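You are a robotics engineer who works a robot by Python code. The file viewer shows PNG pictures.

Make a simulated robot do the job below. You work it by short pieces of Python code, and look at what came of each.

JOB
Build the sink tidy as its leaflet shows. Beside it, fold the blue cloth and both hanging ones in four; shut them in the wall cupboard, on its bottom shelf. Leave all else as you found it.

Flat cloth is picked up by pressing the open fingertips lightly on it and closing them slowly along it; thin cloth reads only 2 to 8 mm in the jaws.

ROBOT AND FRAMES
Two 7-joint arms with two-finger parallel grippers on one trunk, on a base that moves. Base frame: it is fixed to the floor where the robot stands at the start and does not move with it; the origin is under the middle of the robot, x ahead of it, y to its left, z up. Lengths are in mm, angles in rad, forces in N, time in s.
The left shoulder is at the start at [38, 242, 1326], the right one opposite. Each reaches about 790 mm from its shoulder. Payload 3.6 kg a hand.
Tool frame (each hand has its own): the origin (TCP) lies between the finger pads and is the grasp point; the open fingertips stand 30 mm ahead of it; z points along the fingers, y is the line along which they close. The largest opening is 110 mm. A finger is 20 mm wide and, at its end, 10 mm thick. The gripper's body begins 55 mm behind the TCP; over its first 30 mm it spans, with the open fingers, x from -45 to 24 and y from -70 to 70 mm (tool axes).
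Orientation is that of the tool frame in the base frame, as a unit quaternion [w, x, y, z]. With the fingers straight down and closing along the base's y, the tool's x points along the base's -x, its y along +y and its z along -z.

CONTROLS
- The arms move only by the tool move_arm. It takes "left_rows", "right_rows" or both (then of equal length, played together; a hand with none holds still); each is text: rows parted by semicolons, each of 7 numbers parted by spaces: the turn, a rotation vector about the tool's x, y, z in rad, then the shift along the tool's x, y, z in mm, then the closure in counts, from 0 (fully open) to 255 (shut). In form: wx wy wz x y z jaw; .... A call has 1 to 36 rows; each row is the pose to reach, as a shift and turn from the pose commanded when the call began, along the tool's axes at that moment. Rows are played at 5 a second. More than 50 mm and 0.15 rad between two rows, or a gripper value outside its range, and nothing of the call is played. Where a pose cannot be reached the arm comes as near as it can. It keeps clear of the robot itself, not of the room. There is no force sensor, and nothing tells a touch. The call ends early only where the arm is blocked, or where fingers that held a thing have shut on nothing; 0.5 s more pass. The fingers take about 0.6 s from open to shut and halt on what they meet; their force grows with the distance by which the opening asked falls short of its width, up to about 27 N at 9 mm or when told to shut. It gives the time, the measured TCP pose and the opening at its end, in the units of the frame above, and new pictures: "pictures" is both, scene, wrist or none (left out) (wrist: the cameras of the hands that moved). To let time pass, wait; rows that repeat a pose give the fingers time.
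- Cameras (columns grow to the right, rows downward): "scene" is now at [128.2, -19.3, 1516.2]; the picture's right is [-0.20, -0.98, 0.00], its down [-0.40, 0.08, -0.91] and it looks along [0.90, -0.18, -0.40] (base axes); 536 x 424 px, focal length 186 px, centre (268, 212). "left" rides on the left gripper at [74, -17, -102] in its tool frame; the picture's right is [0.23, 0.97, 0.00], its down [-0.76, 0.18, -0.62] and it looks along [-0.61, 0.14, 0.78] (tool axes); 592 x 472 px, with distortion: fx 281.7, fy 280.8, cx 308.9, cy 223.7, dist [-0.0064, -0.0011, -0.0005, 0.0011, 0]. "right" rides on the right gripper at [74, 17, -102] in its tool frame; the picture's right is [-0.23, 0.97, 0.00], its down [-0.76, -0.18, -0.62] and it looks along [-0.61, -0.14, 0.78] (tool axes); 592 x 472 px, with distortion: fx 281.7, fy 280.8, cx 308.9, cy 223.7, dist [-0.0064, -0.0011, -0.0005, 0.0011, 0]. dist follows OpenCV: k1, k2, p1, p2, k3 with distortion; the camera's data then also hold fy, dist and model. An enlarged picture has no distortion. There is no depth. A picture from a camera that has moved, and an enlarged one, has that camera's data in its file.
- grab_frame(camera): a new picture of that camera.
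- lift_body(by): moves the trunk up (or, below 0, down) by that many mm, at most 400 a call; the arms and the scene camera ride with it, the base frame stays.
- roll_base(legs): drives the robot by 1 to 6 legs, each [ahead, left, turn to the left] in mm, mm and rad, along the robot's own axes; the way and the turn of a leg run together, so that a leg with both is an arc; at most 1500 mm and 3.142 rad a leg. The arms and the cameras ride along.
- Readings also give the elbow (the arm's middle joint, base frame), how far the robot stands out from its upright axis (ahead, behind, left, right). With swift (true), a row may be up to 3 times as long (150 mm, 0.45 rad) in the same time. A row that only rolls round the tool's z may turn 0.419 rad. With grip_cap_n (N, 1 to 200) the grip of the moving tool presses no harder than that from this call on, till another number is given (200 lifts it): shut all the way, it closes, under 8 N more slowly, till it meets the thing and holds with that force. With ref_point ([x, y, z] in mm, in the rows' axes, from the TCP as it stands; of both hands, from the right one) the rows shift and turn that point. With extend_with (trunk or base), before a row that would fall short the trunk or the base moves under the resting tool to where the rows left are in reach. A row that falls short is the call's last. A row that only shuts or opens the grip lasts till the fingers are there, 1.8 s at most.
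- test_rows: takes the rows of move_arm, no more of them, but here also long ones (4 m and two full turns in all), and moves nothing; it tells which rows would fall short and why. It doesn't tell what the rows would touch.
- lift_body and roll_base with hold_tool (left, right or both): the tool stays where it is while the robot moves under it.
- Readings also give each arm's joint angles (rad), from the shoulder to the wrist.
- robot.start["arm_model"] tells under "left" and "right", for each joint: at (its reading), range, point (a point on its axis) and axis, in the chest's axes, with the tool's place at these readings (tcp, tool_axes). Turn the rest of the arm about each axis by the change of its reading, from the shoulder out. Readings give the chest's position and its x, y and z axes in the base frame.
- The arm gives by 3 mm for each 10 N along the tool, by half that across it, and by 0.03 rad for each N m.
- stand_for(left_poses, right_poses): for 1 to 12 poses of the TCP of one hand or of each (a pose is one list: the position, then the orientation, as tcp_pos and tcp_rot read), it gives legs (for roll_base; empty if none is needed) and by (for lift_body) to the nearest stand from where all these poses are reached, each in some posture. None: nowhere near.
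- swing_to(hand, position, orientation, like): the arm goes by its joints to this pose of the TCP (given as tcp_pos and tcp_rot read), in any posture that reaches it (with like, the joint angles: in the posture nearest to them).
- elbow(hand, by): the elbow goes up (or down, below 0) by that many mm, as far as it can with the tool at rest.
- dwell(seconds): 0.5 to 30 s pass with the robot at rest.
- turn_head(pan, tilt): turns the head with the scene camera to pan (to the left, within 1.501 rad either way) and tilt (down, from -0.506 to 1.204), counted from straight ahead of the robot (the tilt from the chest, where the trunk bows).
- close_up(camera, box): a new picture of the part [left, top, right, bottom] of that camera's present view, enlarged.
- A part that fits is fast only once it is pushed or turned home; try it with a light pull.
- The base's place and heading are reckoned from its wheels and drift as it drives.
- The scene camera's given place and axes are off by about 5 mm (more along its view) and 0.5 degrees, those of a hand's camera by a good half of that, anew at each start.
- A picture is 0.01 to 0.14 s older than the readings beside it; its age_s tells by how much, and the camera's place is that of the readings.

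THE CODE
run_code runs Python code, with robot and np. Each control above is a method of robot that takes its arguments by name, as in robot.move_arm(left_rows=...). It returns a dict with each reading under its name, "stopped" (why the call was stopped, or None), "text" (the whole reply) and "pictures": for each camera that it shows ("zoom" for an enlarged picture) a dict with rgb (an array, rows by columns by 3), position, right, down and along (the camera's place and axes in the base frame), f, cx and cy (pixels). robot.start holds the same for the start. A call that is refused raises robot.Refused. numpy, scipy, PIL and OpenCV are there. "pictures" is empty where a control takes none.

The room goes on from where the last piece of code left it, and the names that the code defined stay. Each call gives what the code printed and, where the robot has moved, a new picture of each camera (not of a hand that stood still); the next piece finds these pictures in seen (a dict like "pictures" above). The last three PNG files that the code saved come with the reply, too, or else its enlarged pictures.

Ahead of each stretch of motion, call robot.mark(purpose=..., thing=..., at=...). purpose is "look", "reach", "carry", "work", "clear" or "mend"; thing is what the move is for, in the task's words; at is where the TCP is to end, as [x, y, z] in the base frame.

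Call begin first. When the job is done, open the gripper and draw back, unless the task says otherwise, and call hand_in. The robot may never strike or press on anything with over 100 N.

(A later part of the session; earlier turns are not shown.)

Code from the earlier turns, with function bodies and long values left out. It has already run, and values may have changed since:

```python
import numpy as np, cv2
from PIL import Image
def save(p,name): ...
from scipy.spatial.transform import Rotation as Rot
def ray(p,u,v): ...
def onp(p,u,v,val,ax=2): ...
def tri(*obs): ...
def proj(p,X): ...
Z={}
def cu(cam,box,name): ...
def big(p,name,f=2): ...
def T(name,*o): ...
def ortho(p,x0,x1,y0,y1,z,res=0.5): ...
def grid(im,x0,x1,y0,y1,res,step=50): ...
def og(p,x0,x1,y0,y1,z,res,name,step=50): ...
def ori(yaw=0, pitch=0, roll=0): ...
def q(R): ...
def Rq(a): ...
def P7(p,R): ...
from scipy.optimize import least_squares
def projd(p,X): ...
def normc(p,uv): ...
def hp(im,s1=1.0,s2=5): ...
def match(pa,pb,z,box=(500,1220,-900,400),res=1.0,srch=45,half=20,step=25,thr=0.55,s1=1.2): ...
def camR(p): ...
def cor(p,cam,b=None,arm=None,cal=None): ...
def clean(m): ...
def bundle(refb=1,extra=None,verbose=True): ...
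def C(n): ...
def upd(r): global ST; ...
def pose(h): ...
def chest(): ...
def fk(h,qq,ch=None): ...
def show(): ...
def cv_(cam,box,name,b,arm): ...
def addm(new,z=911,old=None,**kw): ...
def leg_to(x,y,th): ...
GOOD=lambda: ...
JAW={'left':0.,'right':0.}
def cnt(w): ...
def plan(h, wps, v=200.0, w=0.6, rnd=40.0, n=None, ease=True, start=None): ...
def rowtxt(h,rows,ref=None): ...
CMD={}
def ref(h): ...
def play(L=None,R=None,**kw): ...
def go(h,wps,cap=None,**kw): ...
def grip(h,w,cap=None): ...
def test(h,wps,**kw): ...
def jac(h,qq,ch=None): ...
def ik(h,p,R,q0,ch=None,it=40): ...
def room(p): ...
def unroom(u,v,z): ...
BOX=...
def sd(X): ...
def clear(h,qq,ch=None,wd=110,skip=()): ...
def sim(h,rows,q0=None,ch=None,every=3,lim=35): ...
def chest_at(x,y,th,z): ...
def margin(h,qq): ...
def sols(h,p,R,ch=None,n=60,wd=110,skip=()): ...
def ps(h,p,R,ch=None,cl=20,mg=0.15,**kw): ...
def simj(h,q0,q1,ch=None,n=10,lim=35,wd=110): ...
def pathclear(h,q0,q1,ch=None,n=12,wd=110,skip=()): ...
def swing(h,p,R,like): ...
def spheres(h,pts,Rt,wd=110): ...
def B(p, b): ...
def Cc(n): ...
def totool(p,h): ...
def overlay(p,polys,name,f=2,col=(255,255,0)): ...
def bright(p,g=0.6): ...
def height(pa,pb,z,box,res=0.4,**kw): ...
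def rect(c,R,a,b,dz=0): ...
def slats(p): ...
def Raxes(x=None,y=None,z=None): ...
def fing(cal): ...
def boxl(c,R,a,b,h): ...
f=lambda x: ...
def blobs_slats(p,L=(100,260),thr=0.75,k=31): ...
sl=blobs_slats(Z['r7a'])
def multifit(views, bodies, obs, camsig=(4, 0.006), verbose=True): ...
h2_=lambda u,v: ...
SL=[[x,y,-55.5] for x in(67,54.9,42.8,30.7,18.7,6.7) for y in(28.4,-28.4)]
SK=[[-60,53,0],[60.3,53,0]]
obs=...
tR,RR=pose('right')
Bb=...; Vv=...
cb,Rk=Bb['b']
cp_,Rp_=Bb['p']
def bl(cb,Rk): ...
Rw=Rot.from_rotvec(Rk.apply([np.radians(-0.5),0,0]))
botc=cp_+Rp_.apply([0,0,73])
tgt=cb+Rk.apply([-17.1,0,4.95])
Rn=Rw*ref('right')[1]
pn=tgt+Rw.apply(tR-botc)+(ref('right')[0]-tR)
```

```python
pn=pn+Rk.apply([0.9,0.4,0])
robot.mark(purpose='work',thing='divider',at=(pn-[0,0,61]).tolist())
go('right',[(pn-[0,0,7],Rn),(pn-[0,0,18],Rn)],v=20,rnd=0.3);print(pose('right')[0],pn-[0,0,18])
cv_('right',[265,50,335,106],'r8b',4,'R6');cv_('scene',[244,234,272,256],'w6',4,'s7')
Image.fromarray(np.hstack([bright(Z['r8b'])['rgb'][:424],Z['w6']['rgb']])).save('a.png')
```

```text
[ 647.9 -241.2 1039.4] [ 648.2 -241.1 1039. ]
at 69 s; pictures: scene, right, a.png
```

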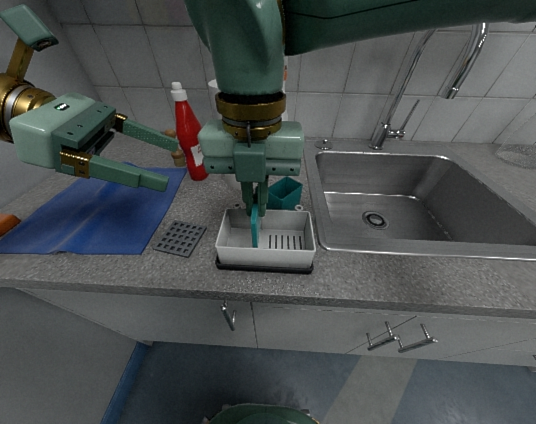

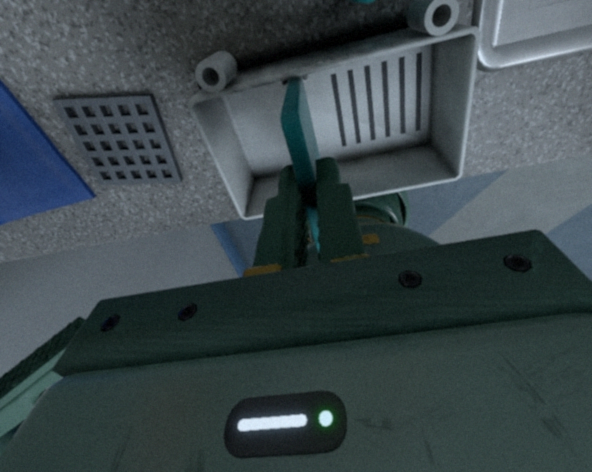

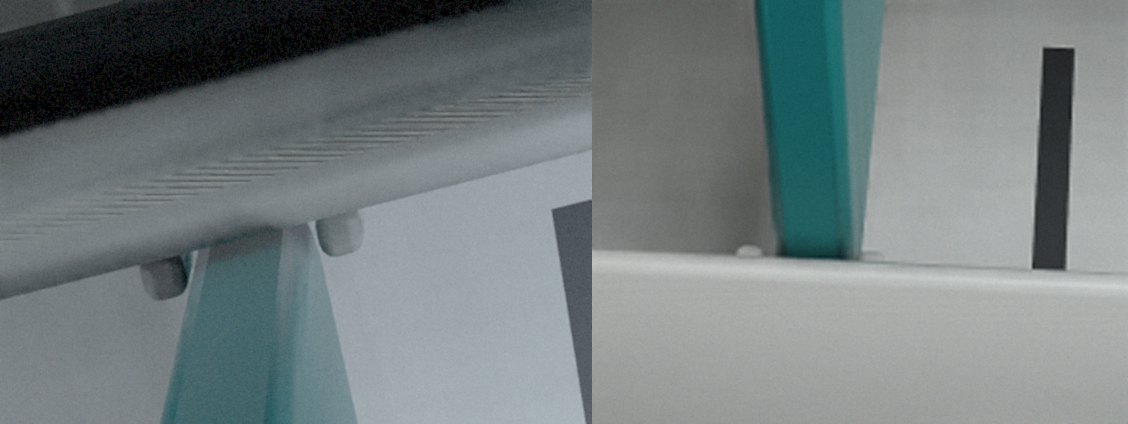

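```python
go('right',[(pn-[0,0,55],Rn),(pn-[0,0,67],Rn,None,25)],v=60,rnd=0.3);print(pose('right')[0],pn-[0,0,67])
cv_('scene',[215,170,320,275],'w7',4,'s7');big(bright(Z['w7']),'a')
cv_('left',[320,100,420,190],'l14b',4,'L12');big(bright(Z['l14b']),'b')
```

```text
off right [-0.7 -0.6  7.3] 0.001
[ 647.5 -241.7  997.3] [ 648.2 -241.1  990. ]
at 71 s; pictures: scene, right, a.png, b.png
```

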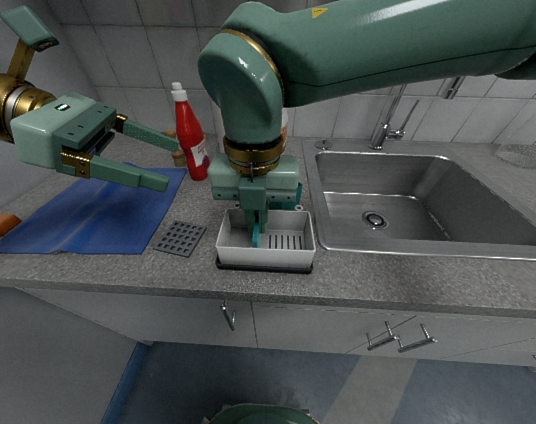

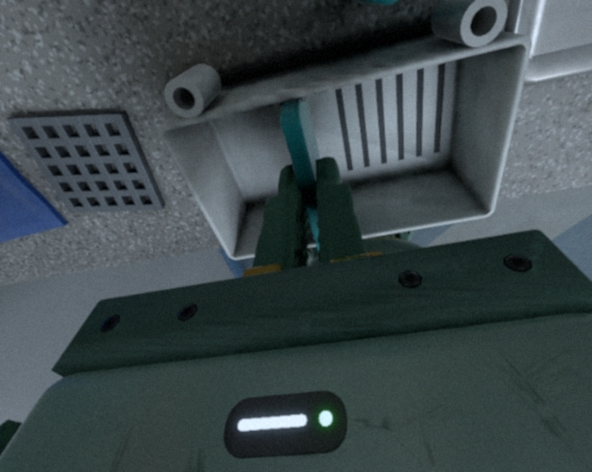

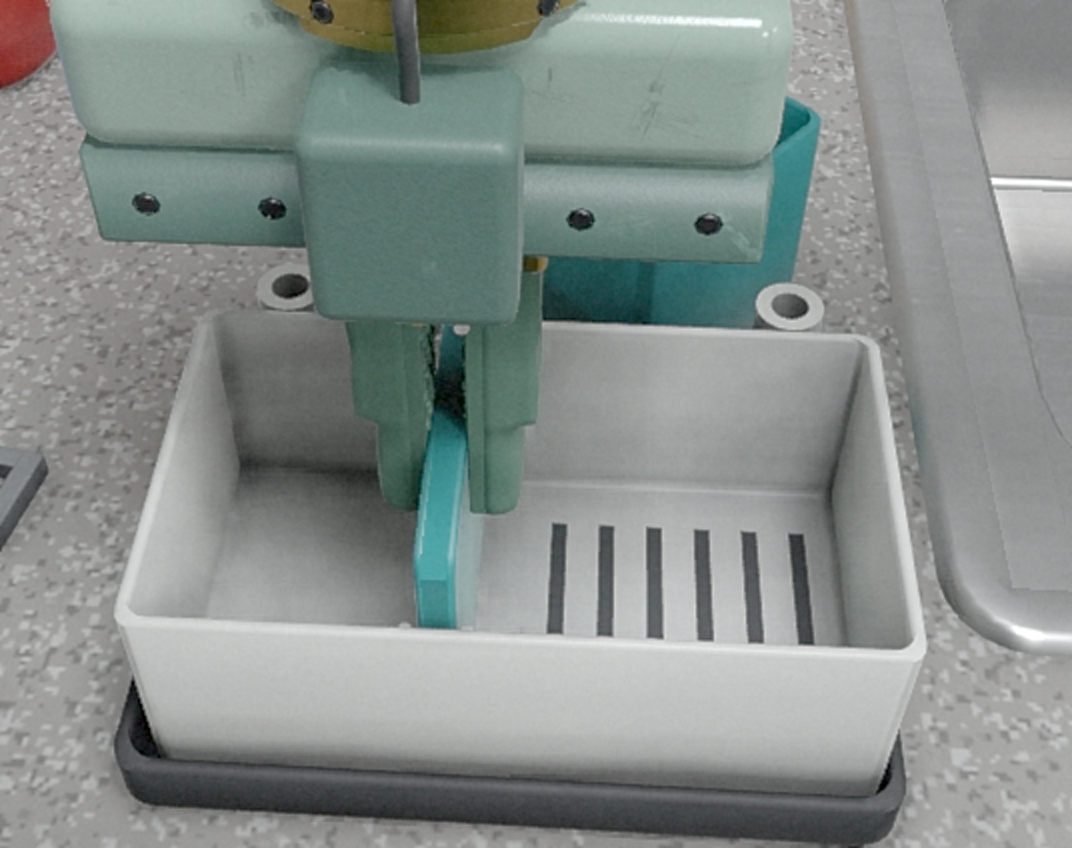

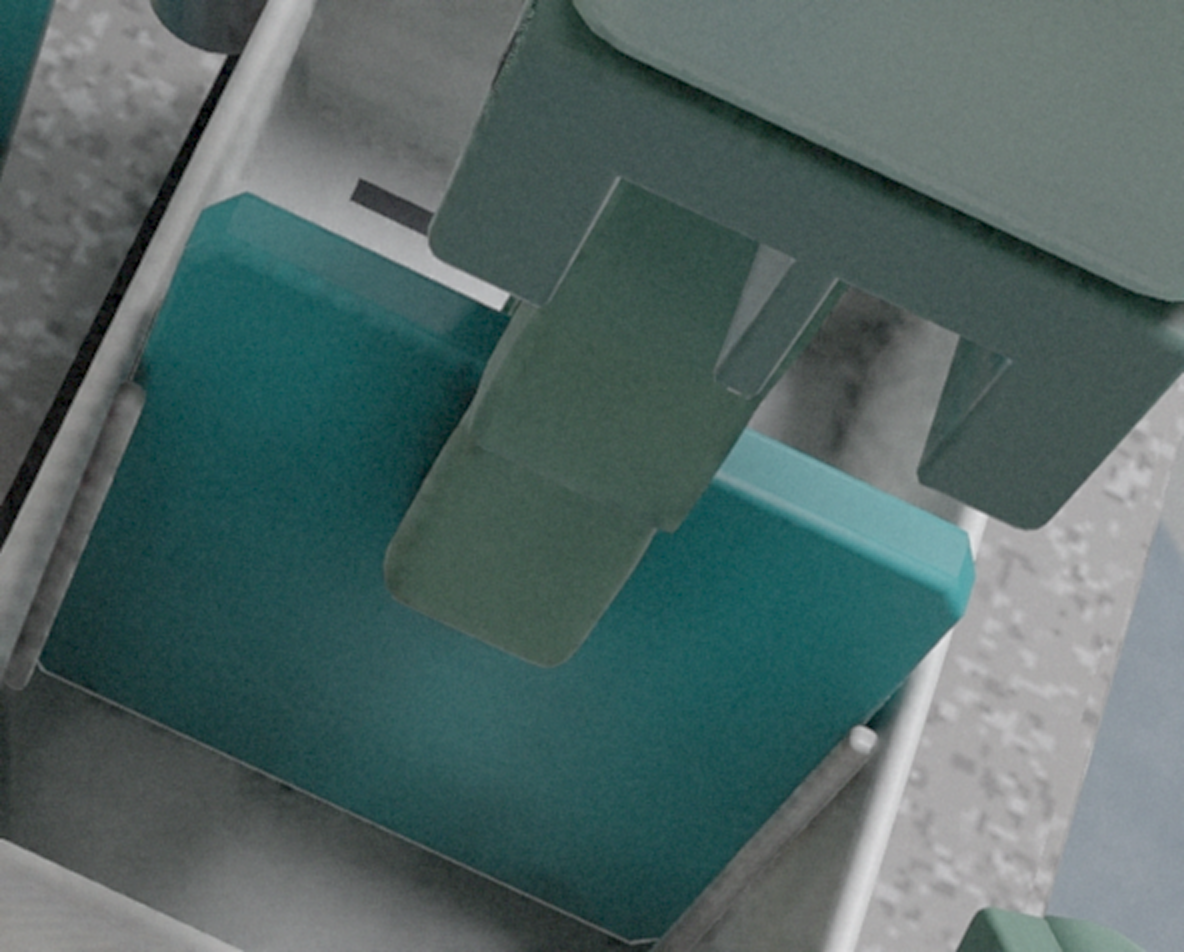

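```python
robot.mark(purpose='work',thing='divider',at=(pn-[0,0,55]).tolist())
go('right',[(pn-[0,0,55],Rn)],v=30);print(pose('right')[0],pn-[0,0,55])
cv_('scene',[215,170,320,275],'w8',4,'s7');cv_('left',[320,100,420,190],'l14c',4,'L12')
Image.fromarray(np.vstack([np.hstack([bright(Z[n])['rgb'][:424,:536] for n in('w7','w8')]),np.hstack([bright(Z[n])['rgb'][:476,:536] for n in('l14b','l14c')])])).save('a.png')
```

```text
[ 648.  -241.2 1002.2] [ 648.2 -241.1 1002. ]
at 72 s; pictures: scene, right, a.png
```

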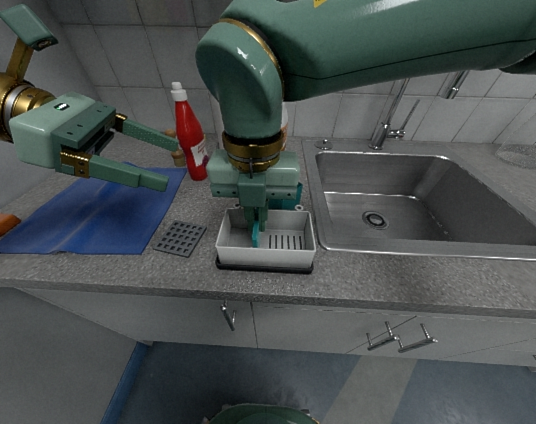

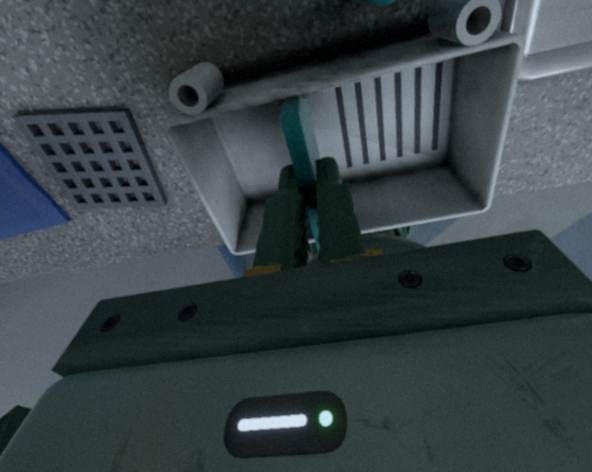

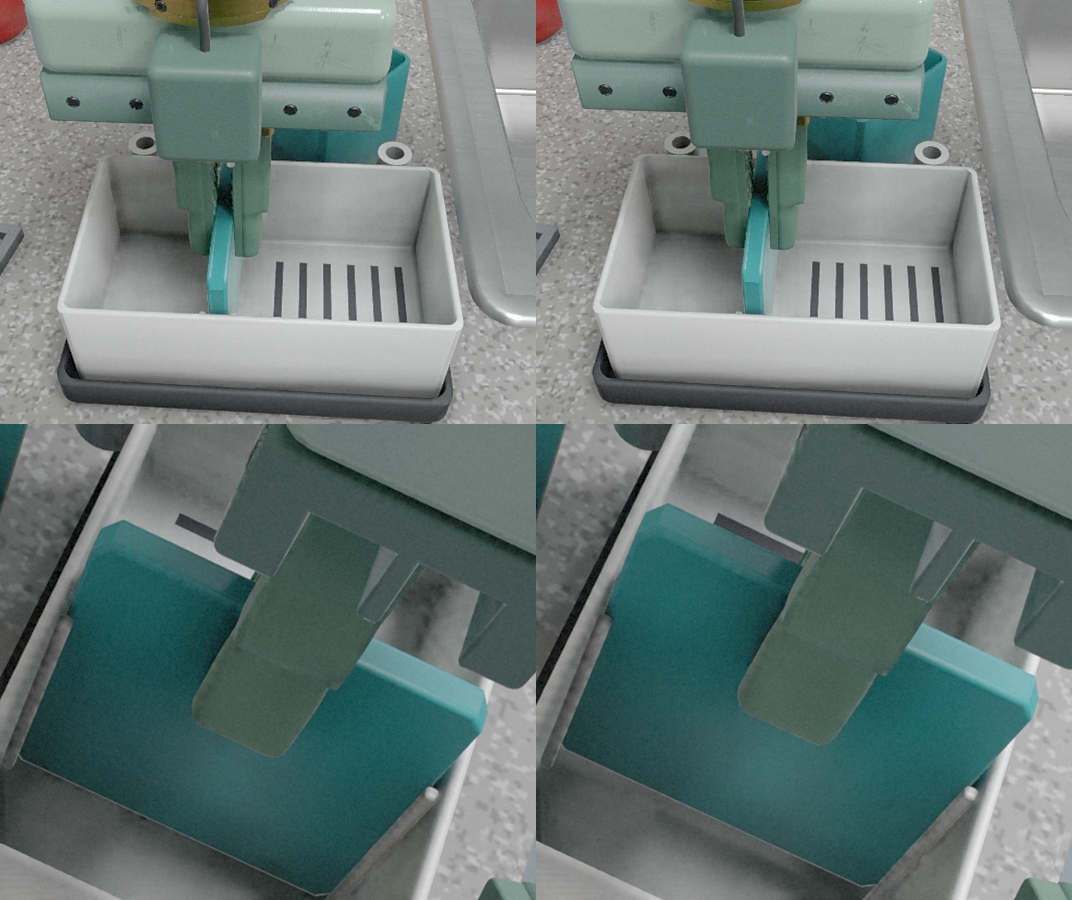

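```python
robot.mark(purpose='work',thing='divider',at=(pn-[0,0,60]).tolist())
go('right',[(pn-[0,0,35],Rn)],v=60)
go('right',[(pn-[0,0,57],Rn),(pn-[0,0,72],Rn,None,25)],v=60,rnd=0.3);print(pose('right')[0],pn-[0,0,72])
cv_('left',[320,100,420,190],'l14d',4,'L12')
go('right',[(pn-[0,0,56],Rn)],v=40);print(pose('right')[0])
cv_('left',[320,100,420,190],'l14e',4,'L12')
Image.fromarray(np.hstack([bright(Z[n])['rgb'] for n in('l14d','l14e')])).save('a.png')
```

```text
off right [-1.  -0.4 12.1] 0.001
.004]
right_gripper_width: 6.8
right_joint angles: [2.412, 0.113, -1.822, 1.717, -1.484, 1.606, 0.986]
right_elbow: [569.9, -515.0, 1236.9]
right joints allow a turn about the tool's z of: [1.92, -4.014]
trunk travel left (down, up): [-190.0, 573.0]
robot x, y, heading: [215.7, -233.2, -0.089]
stands out: [530.0, 330.0, 600.0, 310.0]
chest position: [307.0, -241.4, 1077.5]
chest axes: [[0.9613, -0.0871, -0.2615], [0.0903, 0.9959, 0.0002], [0.2604, -0.0238, 0.9652]]
head pan, tilt: [0.051, 0.799]
[ 647.2 -241.5  997.1] [ 648.2 -241.1  985. ]
off right [-0.8 -0.2 -3.8] 0.003
[ 647.4 -241.3  997.2]
at 75 s; pictures: scene, right, a.png
```

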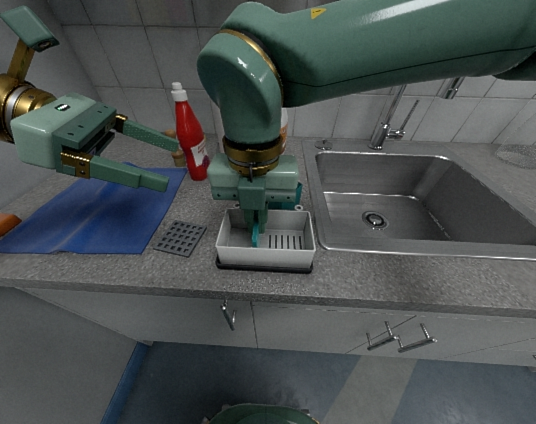

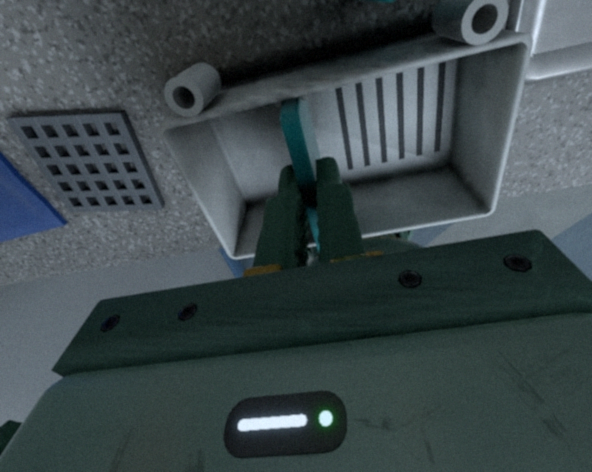

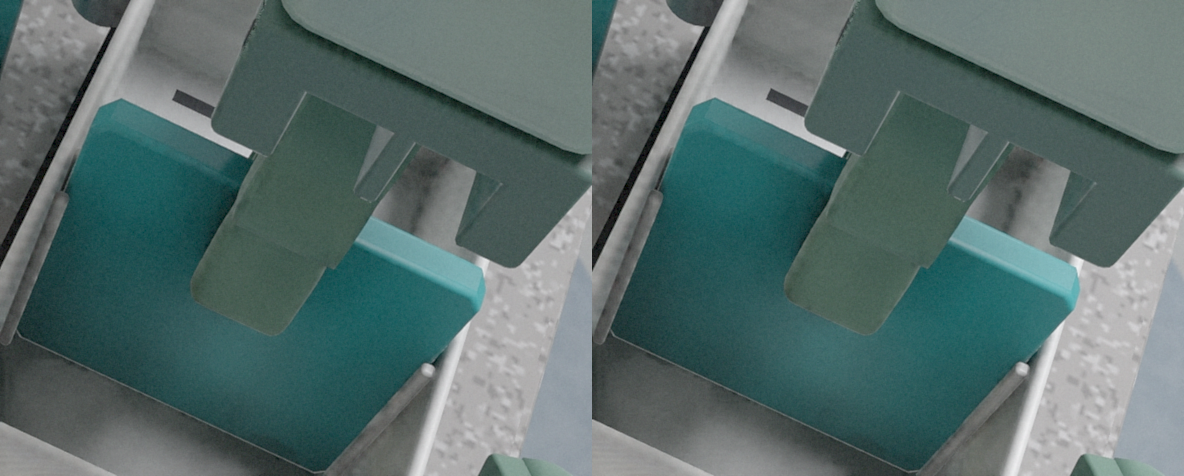

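```python
def ref(h):
    p,R=pose(h)
    if h in CMD and np.linalg.norm(CMD[h][0]-p)<25 and (CMD[h][1].inv()*R).magnitude()<0.12: return CMD[h]
    return p,R
def play(L=None,R=None,**kw):
    rows={h:x for h,x in(('left',L),('right',R)) if x}
    N=max(len(x) for x in rows.values())
    for h in rows: rows[h]=list(rows[h])+[rows[h][-1]]*(N-len(rows[h]))
    k=int(np.ceil(N/36));sz=int(np.ceil(N/k))
    for i in range(0,N,sz):
        a={h+'_rows':rowtxt(h,x[i:i+sz],ref(h)) for h,x in rows.items()}
        r=upd(robot.move_arm(**a,**kw))
        bad=False
        for h,x in rows.items():
            e=x[i:i+sz][-1];CMD[h]=e[:2];JAW[h]=round(e[2]);p,Rr=pose(h);d=p-e[0];da=(e[1].inv()*Rr).magnitude()
            if np.linalg.norm(d)>3 or da>0.02: print('off',h,d,round(da,3))
            if r.get('stopped') or 'short' in r['text'] or np.linalg.norm(d)>25: CMD.pop(h);bad=True
        if bad: print(r['text']);raise RuntimeError('move ended early')
    return r
CMD['right']=(np.array([649.2,-240.7,988.9]),Rn)
go('right',[(pn-[0,0,55.5],Rn)],v=40);print(pose('right')[0])
cv_('left',[320,100,420,190],'l14e',4,'L12')
Image.fromarray(np.hstack([bright(Z[n])['rgb'] for n in('l14d','l14e')])).save('a.png')
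```

```text
[ 648.  -241.7 1002. ]
at 76 s; pictures: scene, right, a.png
```

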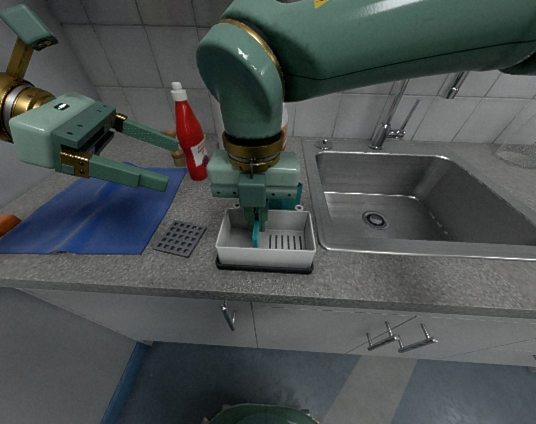

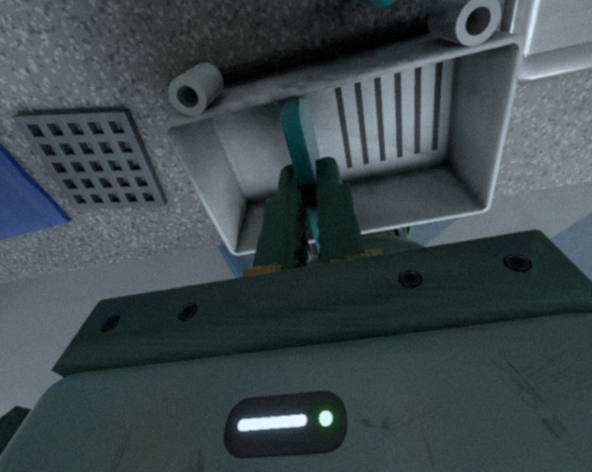

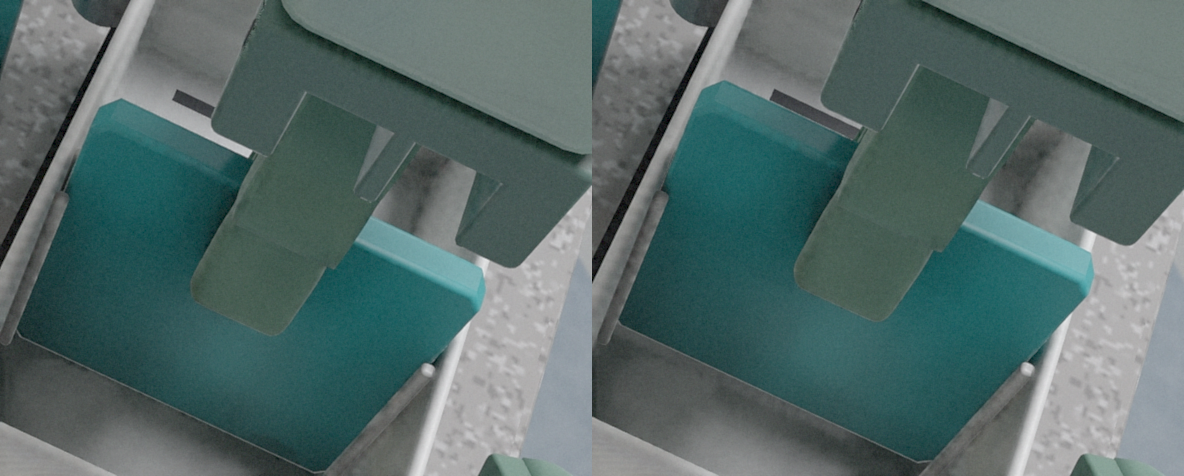

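```python
robot.mark(purpose='work',thing='divider',at=(pn-[0,0,60]).tolist())
go('right',[(pn-[0,0,62.5],Rn)],v=40)
robot.mark(purpose='clear',thing='divider',at=(pn-[0,0,15]).tolist())
grip('right',24)
u,v,_=room([644,-256,0]);BOX['tidy']=([u-53,v-86,900],[u+62,v+86,988])
Rc=ori(43.2,12,180);Gc=np.array([747,-298,997.])-Rc.apply([0,0,30])*[1,1,0]
W=[(pn+[0,0,-15],Rn,30),(Gc+[-4,-4,40],Rc,100)]
sim('right',plan('right',W+[(Gc,Rc)],start=(*ref('right'),JAW['right'])))
robot.mark(purpose='reach',thing='cup',at=Gc.tolist())
Rr_=plan('right',W,v=160,w=0.7,rnd=15,start=(*ref('right'),JAW['right']))
play(R=Rr_,L=plan('left',[([700,-10,1090],ori(-70,55,180))],n=len(Rr_)));show()
cv_('right',[170,0,450,240],'r9a',4,'R7')
og(Cc('r9a'),690,810,-360,-240,979,0.15,'a',step=20);
```

```text
off right [-0.5 -0.4  3.4] 0.002
right width 24.0
0 [ 648. -241. 1004.] el [ 566. -514. 1244.] [2.44, 0.11, -1.83, 1.71, -1.45, 1.6, 0.97]  {'tidy': (-14, 'finger')}
1 [ 649. -241. 1029.] el [ 558. -514. 1255.] [2.48, 0.11, -1.81, 1.67, -1.43, 1.66, 0.91]  {'tidy': (11, 'finger')}
3 [ 669. -256. 1041.] el [ 554. -527. 1258.] [2.49, 0.16, -1.82, 1.65, -1.46, 1.66, 0.68]  {'tidy': (22, 'finger')}
6 [ 704. -281. 1039.] el [ 556. -554. 1247.] [2.46, 0.24, -1.84, 1.65, -1.52, 1.6, 0.3]  {'tidy': (22, 'finger'), 'cup': (24, 'finger')}
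9 [ 738. -305. 1030.] el [ 559. -579. 1230.] [2.41, 0.32, -1.85, 1.63, -1.55, 1.51, -0.07]  {'tidy': (12, 'finger'), 'cup': (20, 'finger')}
10 [ 742. -303. 1006.] el [ 566. -578. 1219.] [2.37, 0.32, -1.87, 1.64, -1.58, 1.47, -0.03]  {'tidy': (-12, 'finger'), 'roll': (33, 'cam'), 'cup': (2, 'finger')}
11 [ 742. -302.  997.] el [ 568. -578. 1214.] [2.35, 0.32, -1.88, 1.65, -1.59, 1.45, -0.02]  {'tidy': (-12, 'finger'), 'roll': (32, 'cam'), 'cup': (2, 'finger')}
left [ 699.8   -9.9 1089.7] z [0.283, -0.767, -0.575] y [-0.94, -0.342, -0.006] w 99.9 elbow [442.0, 296.9, 1071.1] q [1.48, 1.43, -0.73, 2.1, -1.34, 1.34, -0.82]
right [ 738.4 -307.1 1037.1] z [0.146, 0.145, -0.979] y [0.686, -0.728, -0.006] w 100.1 elbow [557.9, -581.1, 1231.0] q [2.41, 0.33, -1.84, 1.62, -1.55, 1.54, -0.09]
t 79.7 base [215.7, -233.2, -0.089] chest [308.5, -241.3, 1077.0] bow 0.266 trunk [-190.0, 573.0] out [600.0, 330.0, 620.0, 380.0] head [0.051, 0.799]
at 80 s; pictures: scene, right, left, a.png
```

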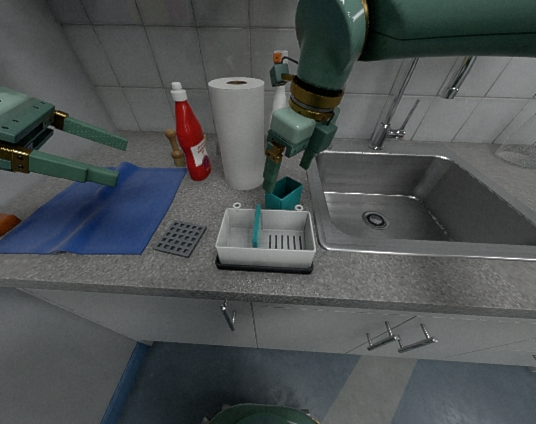

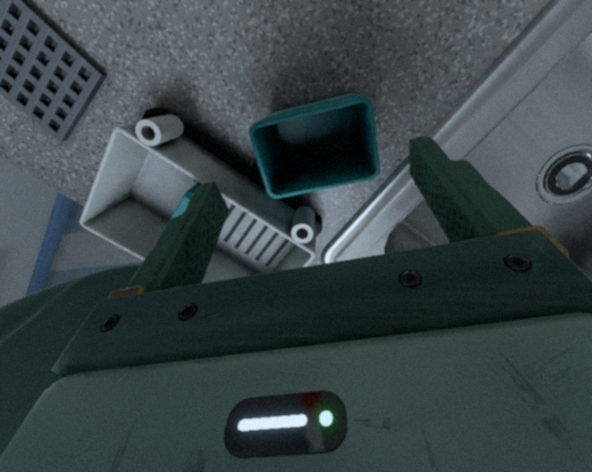

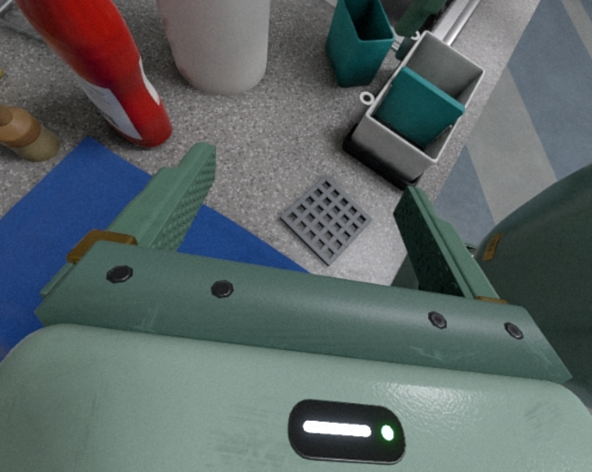

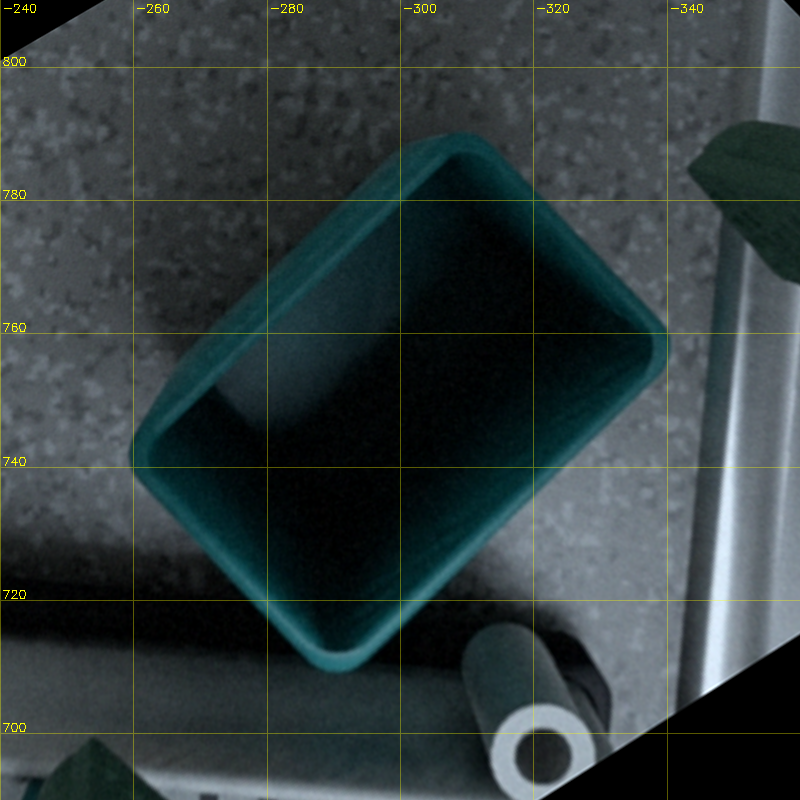

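```python
Rc=ori(44.3,12,180);cc=np.array([749.7,-299.9,979.3]);Gc=cc+[0,0,-10.8]-Rc.apply([0,0,28])
robot.mark(purpose='reach',thing='cup',at=Gc.tolist())
go('right',[(Gc+[0,0,18],Rc,90),(Gc,Rc,90)],v=90)
grip('right',0,cap=18)
t,R=pose('right');CU=(R.inv().apply(cc-t),R.inv()*Rot.from_euler('z',-45.7,degrees=True))
tc=cb+Rk.apply([-49.5,0,0]);Rc2=Rot.from_euler('z',-5.1,degrees=True)*CU[1].inv()
Gc2=np.r_[tc[:2],969.9+71+8]-Rc2.apply(CU[0]);print(Gc2)
W=[(Gc+[0,0,92],Rc),(Gc2+[0,0,20],Rc2),(Gc2,Rc2)]
sim('right',plan('right',W))
robot.mark(purpose='carry',thing='cup',at=(Gc2-[0,0,63]).tolist())
go('right',W,v=150,w=0.7,rnd=15);show()
cv_('right',[150,0,470,260],'r10a',4,'R8');cv_('scene',[200,160,320,275],'w9',4,'s7')
t,R=pose('right');ccur=t+R.apply(CU[0]);Rcu=R*CU[1]
for n,nm in(('r10a','a'),('w9','b')): overlay(bright(Cc(n)),bl(cb,Rk)+boxl(ccur-Rcu.apply([0,0,35.5]),Rcu,73,48,71),nm)
```

```text
right width 73.3
[ 648.3 -214.7 1065. ]
0 [ 745. -304. 1005.] el [ 568. -579. 1214.] [2.35, 0.32, -1.86, 1.63, -1.59, 1.48, -0.07]  {'tidy': (28, 'finger'), 'roll': (31, 'cam'), 'cup': (-9, 'finger')}
3 [ 735. -294. 1086.] el [ 550. -565. 1251.] [2.48, 0.28, -1.8, 1.51, -1.5, 1.65, -0.27]  {}
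6 [ 688. -251. 1086.] el [ 553. -550. 1253.] [2.47, 0.23, -1.72, 1.59, -1.45, 1.64, -0.47]  {}
9 [ 648. -215. 1075.] el [ 560. -530. 1249.] [2.45, 0.17, -1.66, 1.64, -1.42, 1.61, -0.62]  {}
10 [ 648. -215. 1065.] el [ 563. -531. 1244.] [2.43, 0.17, -1.66, 1.66, -1.43, 1.59, -0.6]  {}
left [ 699.9   -9.9 1089.7] z [0.283, -0.767, -0.575] y [-0.94, -0.342, -0.006] w 99.9 elbow [443.1, 297.0, 1070.0] q [1.48, 1.43, -0.73, 2.1, -1.34, 1.34, -0.82]
right [ 648.  -215.1 1065.1] z [0.006, 0.205, -0.979] y [0.996, -0.084, -0.012] w 73.3 elbow [562.0, -530.9, 1246.0] q [2.44, 0.17, -1.67, 1.66, -1.42, 1.59, -0.6]
t 84.8 base [215.7, -233.2, -0.089] chest [309.0, -241.2, 1076.3] bow 0.267 trunk [-190.0, 573.0] out [530.0, 330.0, 620.0, 320.0] head [0.051, 0.799]
at 85 s; pictures: scene, right, a.png, b.png
```

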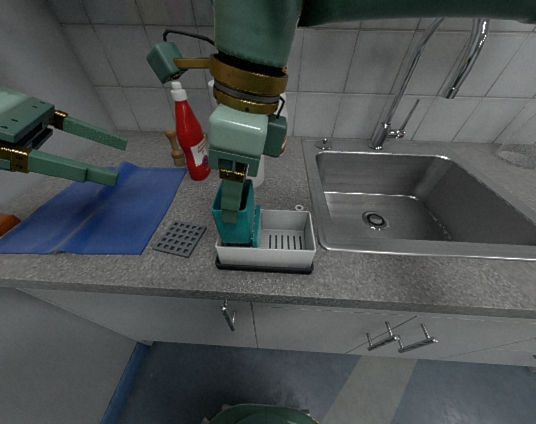

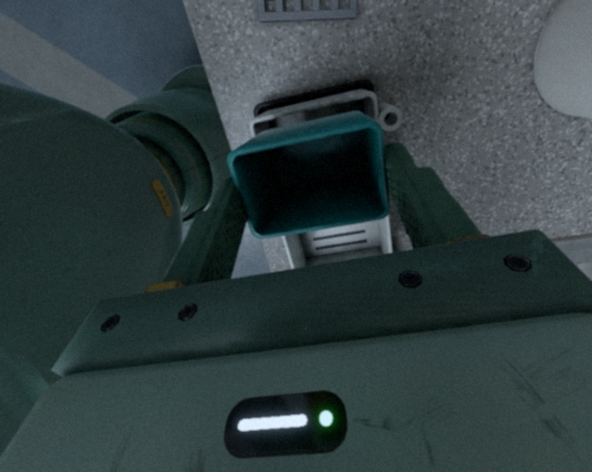

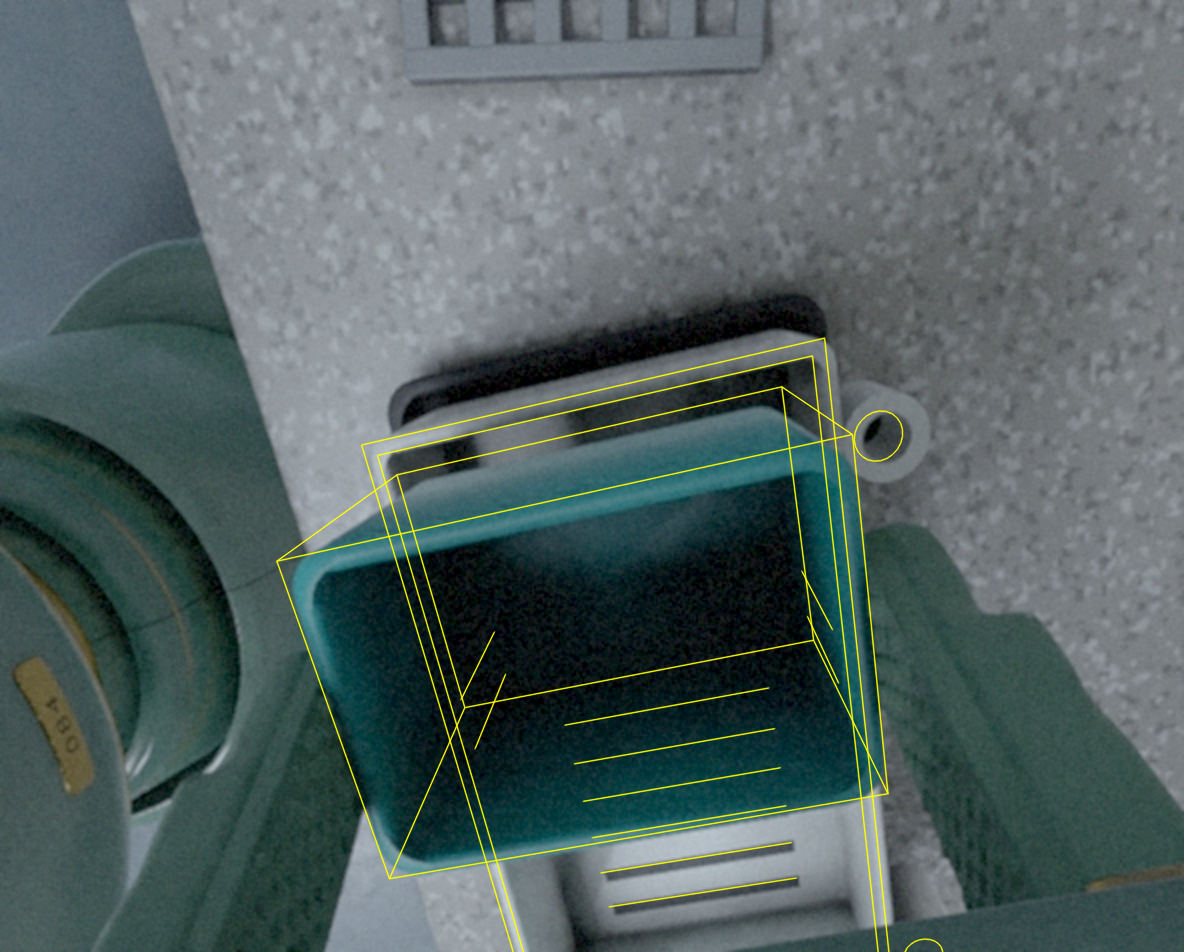

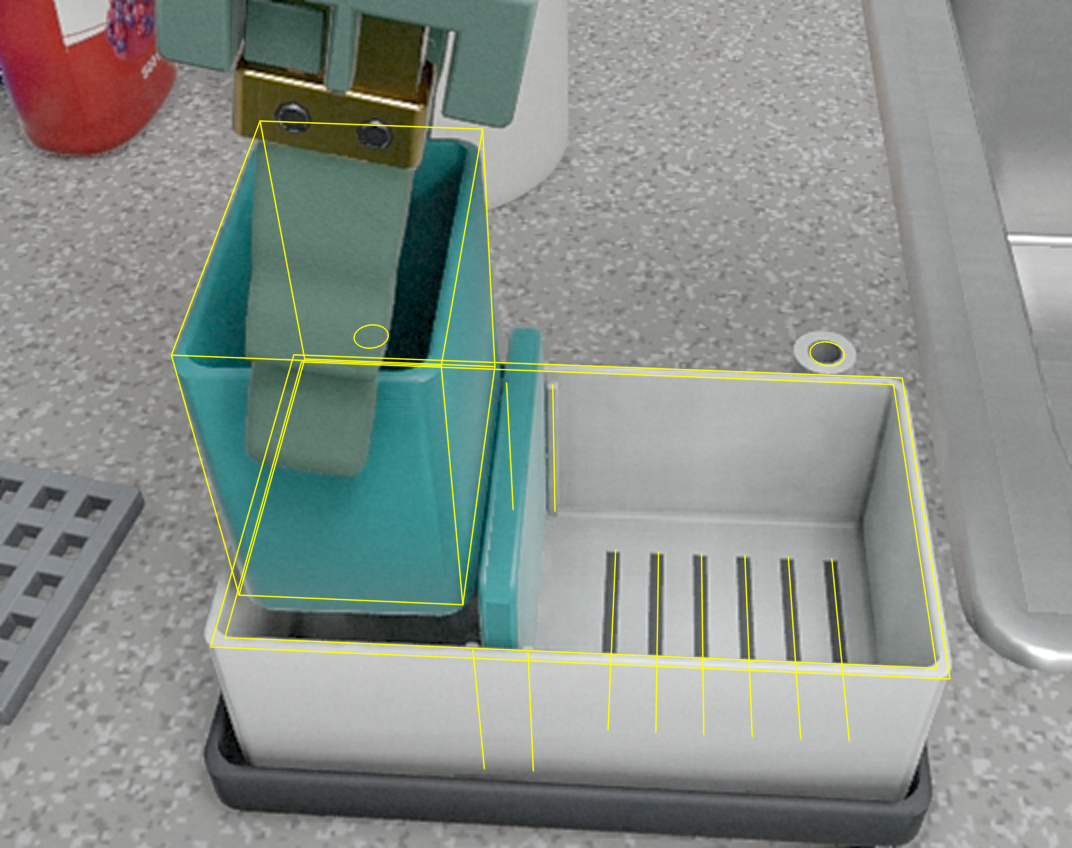

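```python
G3=Gc2+[0.5,0.8,0]
go('right',[(G3-[0,0,15],Rc2,None,50),(G3-[0,0,52],Rc2),(G3-[0,0,64.5],Rc2,None,30)],v=70,rnd=1);print(pose('right')[0],G3-[0,0,64.5])
cv_('scene',[200,160,320,275],'w10',4,'s7');big(bright(Z['w10']),'a')
```

```text
off right [ 6.9  1.1 11.8] 0.027
[ 655.7 -212.8 1012.3] [ 648.8 -213.9 1000.5]
at 87 s; pictures: scene, right, a.png
```

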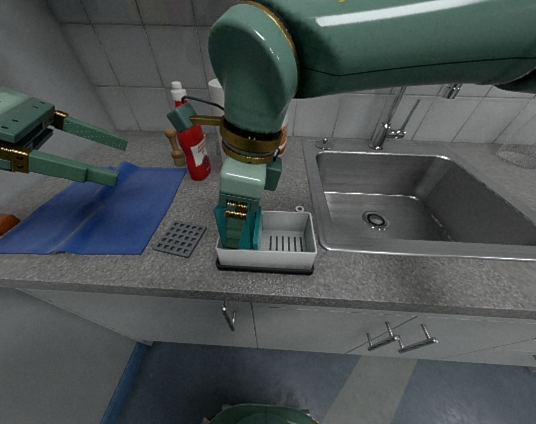

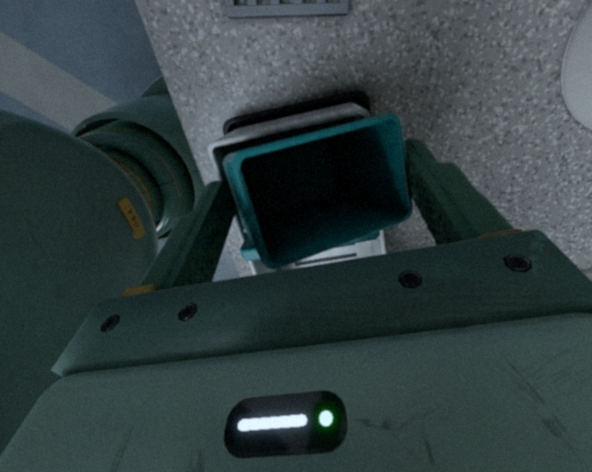

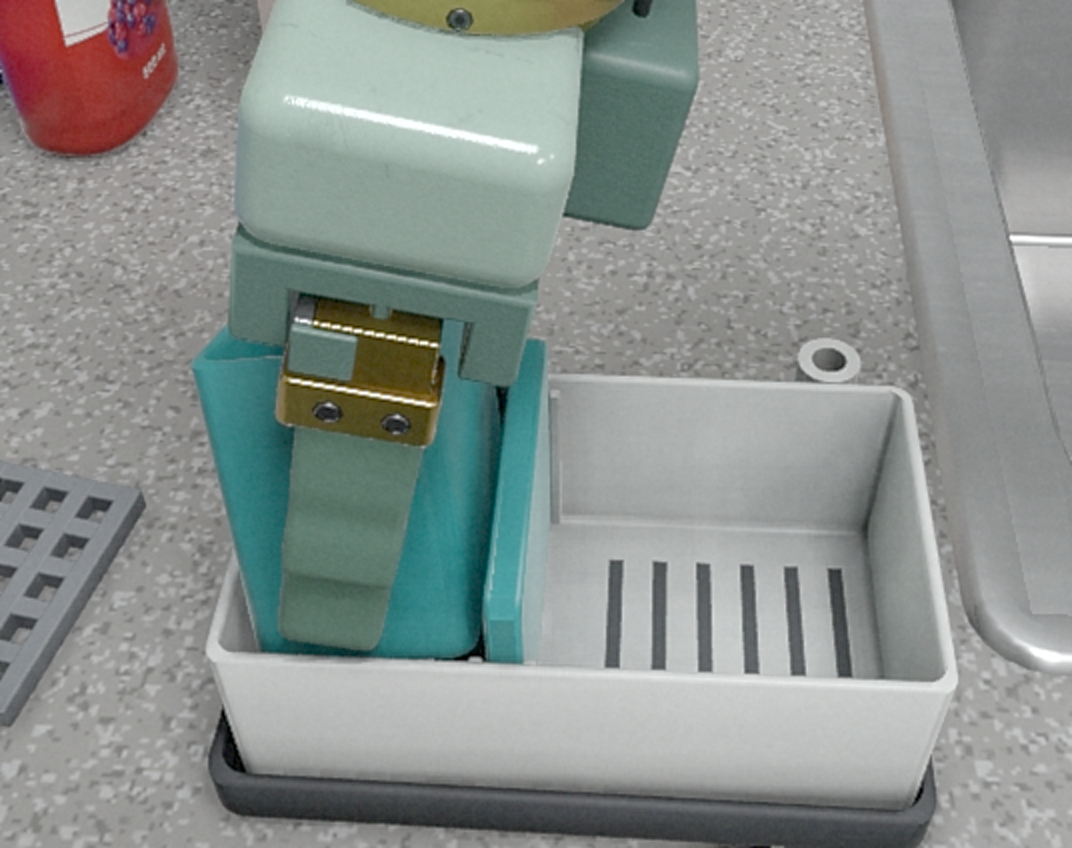

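```python
show()
cv_('right',[190,70,430,290],'r11a',4,'R9');big(bright(Z['r11a'],0.5),'a')
p=robot.grab_frame(camera='left')['pictures']['left']
cv_('left',[320,0,500,170],'l15a',4,'L13');big(bright(Z['l15a']),'b')
cv_('scene',[215,225,270,265],'w11',4,'s7');big(bright(Z['w11']),'c')
```

```text
left [ 701.    -9.3 1088.8] z [0.281, -0.768, -0.576] y [-0.94, -0.341, -0.004] w 99.9 elbow [443.1, 297.0, 1070.0] q [1.48, 1.43, -0.73, 2.1, -1.34, 1.34, -0.82]
right [ 655.7 -212.8 1012.3] z [0.036, 0.21, -0.977] y [0.997, -0.08, 0.02] w 90.4 elbow [577.0, -533.0, 1221.2] q [2.35, 0.17, -1.72, 1.74, -1.5, 1.46, -0.5]
t 87.1 base [215.8, -233.2, -0.089] chest [310.0, -240.6, 1076.3] bow 0.268 trunk [-190.0, 573.0] out [530.0, 330.0, 620.0, 320.0] head [0.051, 0.799]
at 87 s; pictures: a.png, b.png, c.png
```

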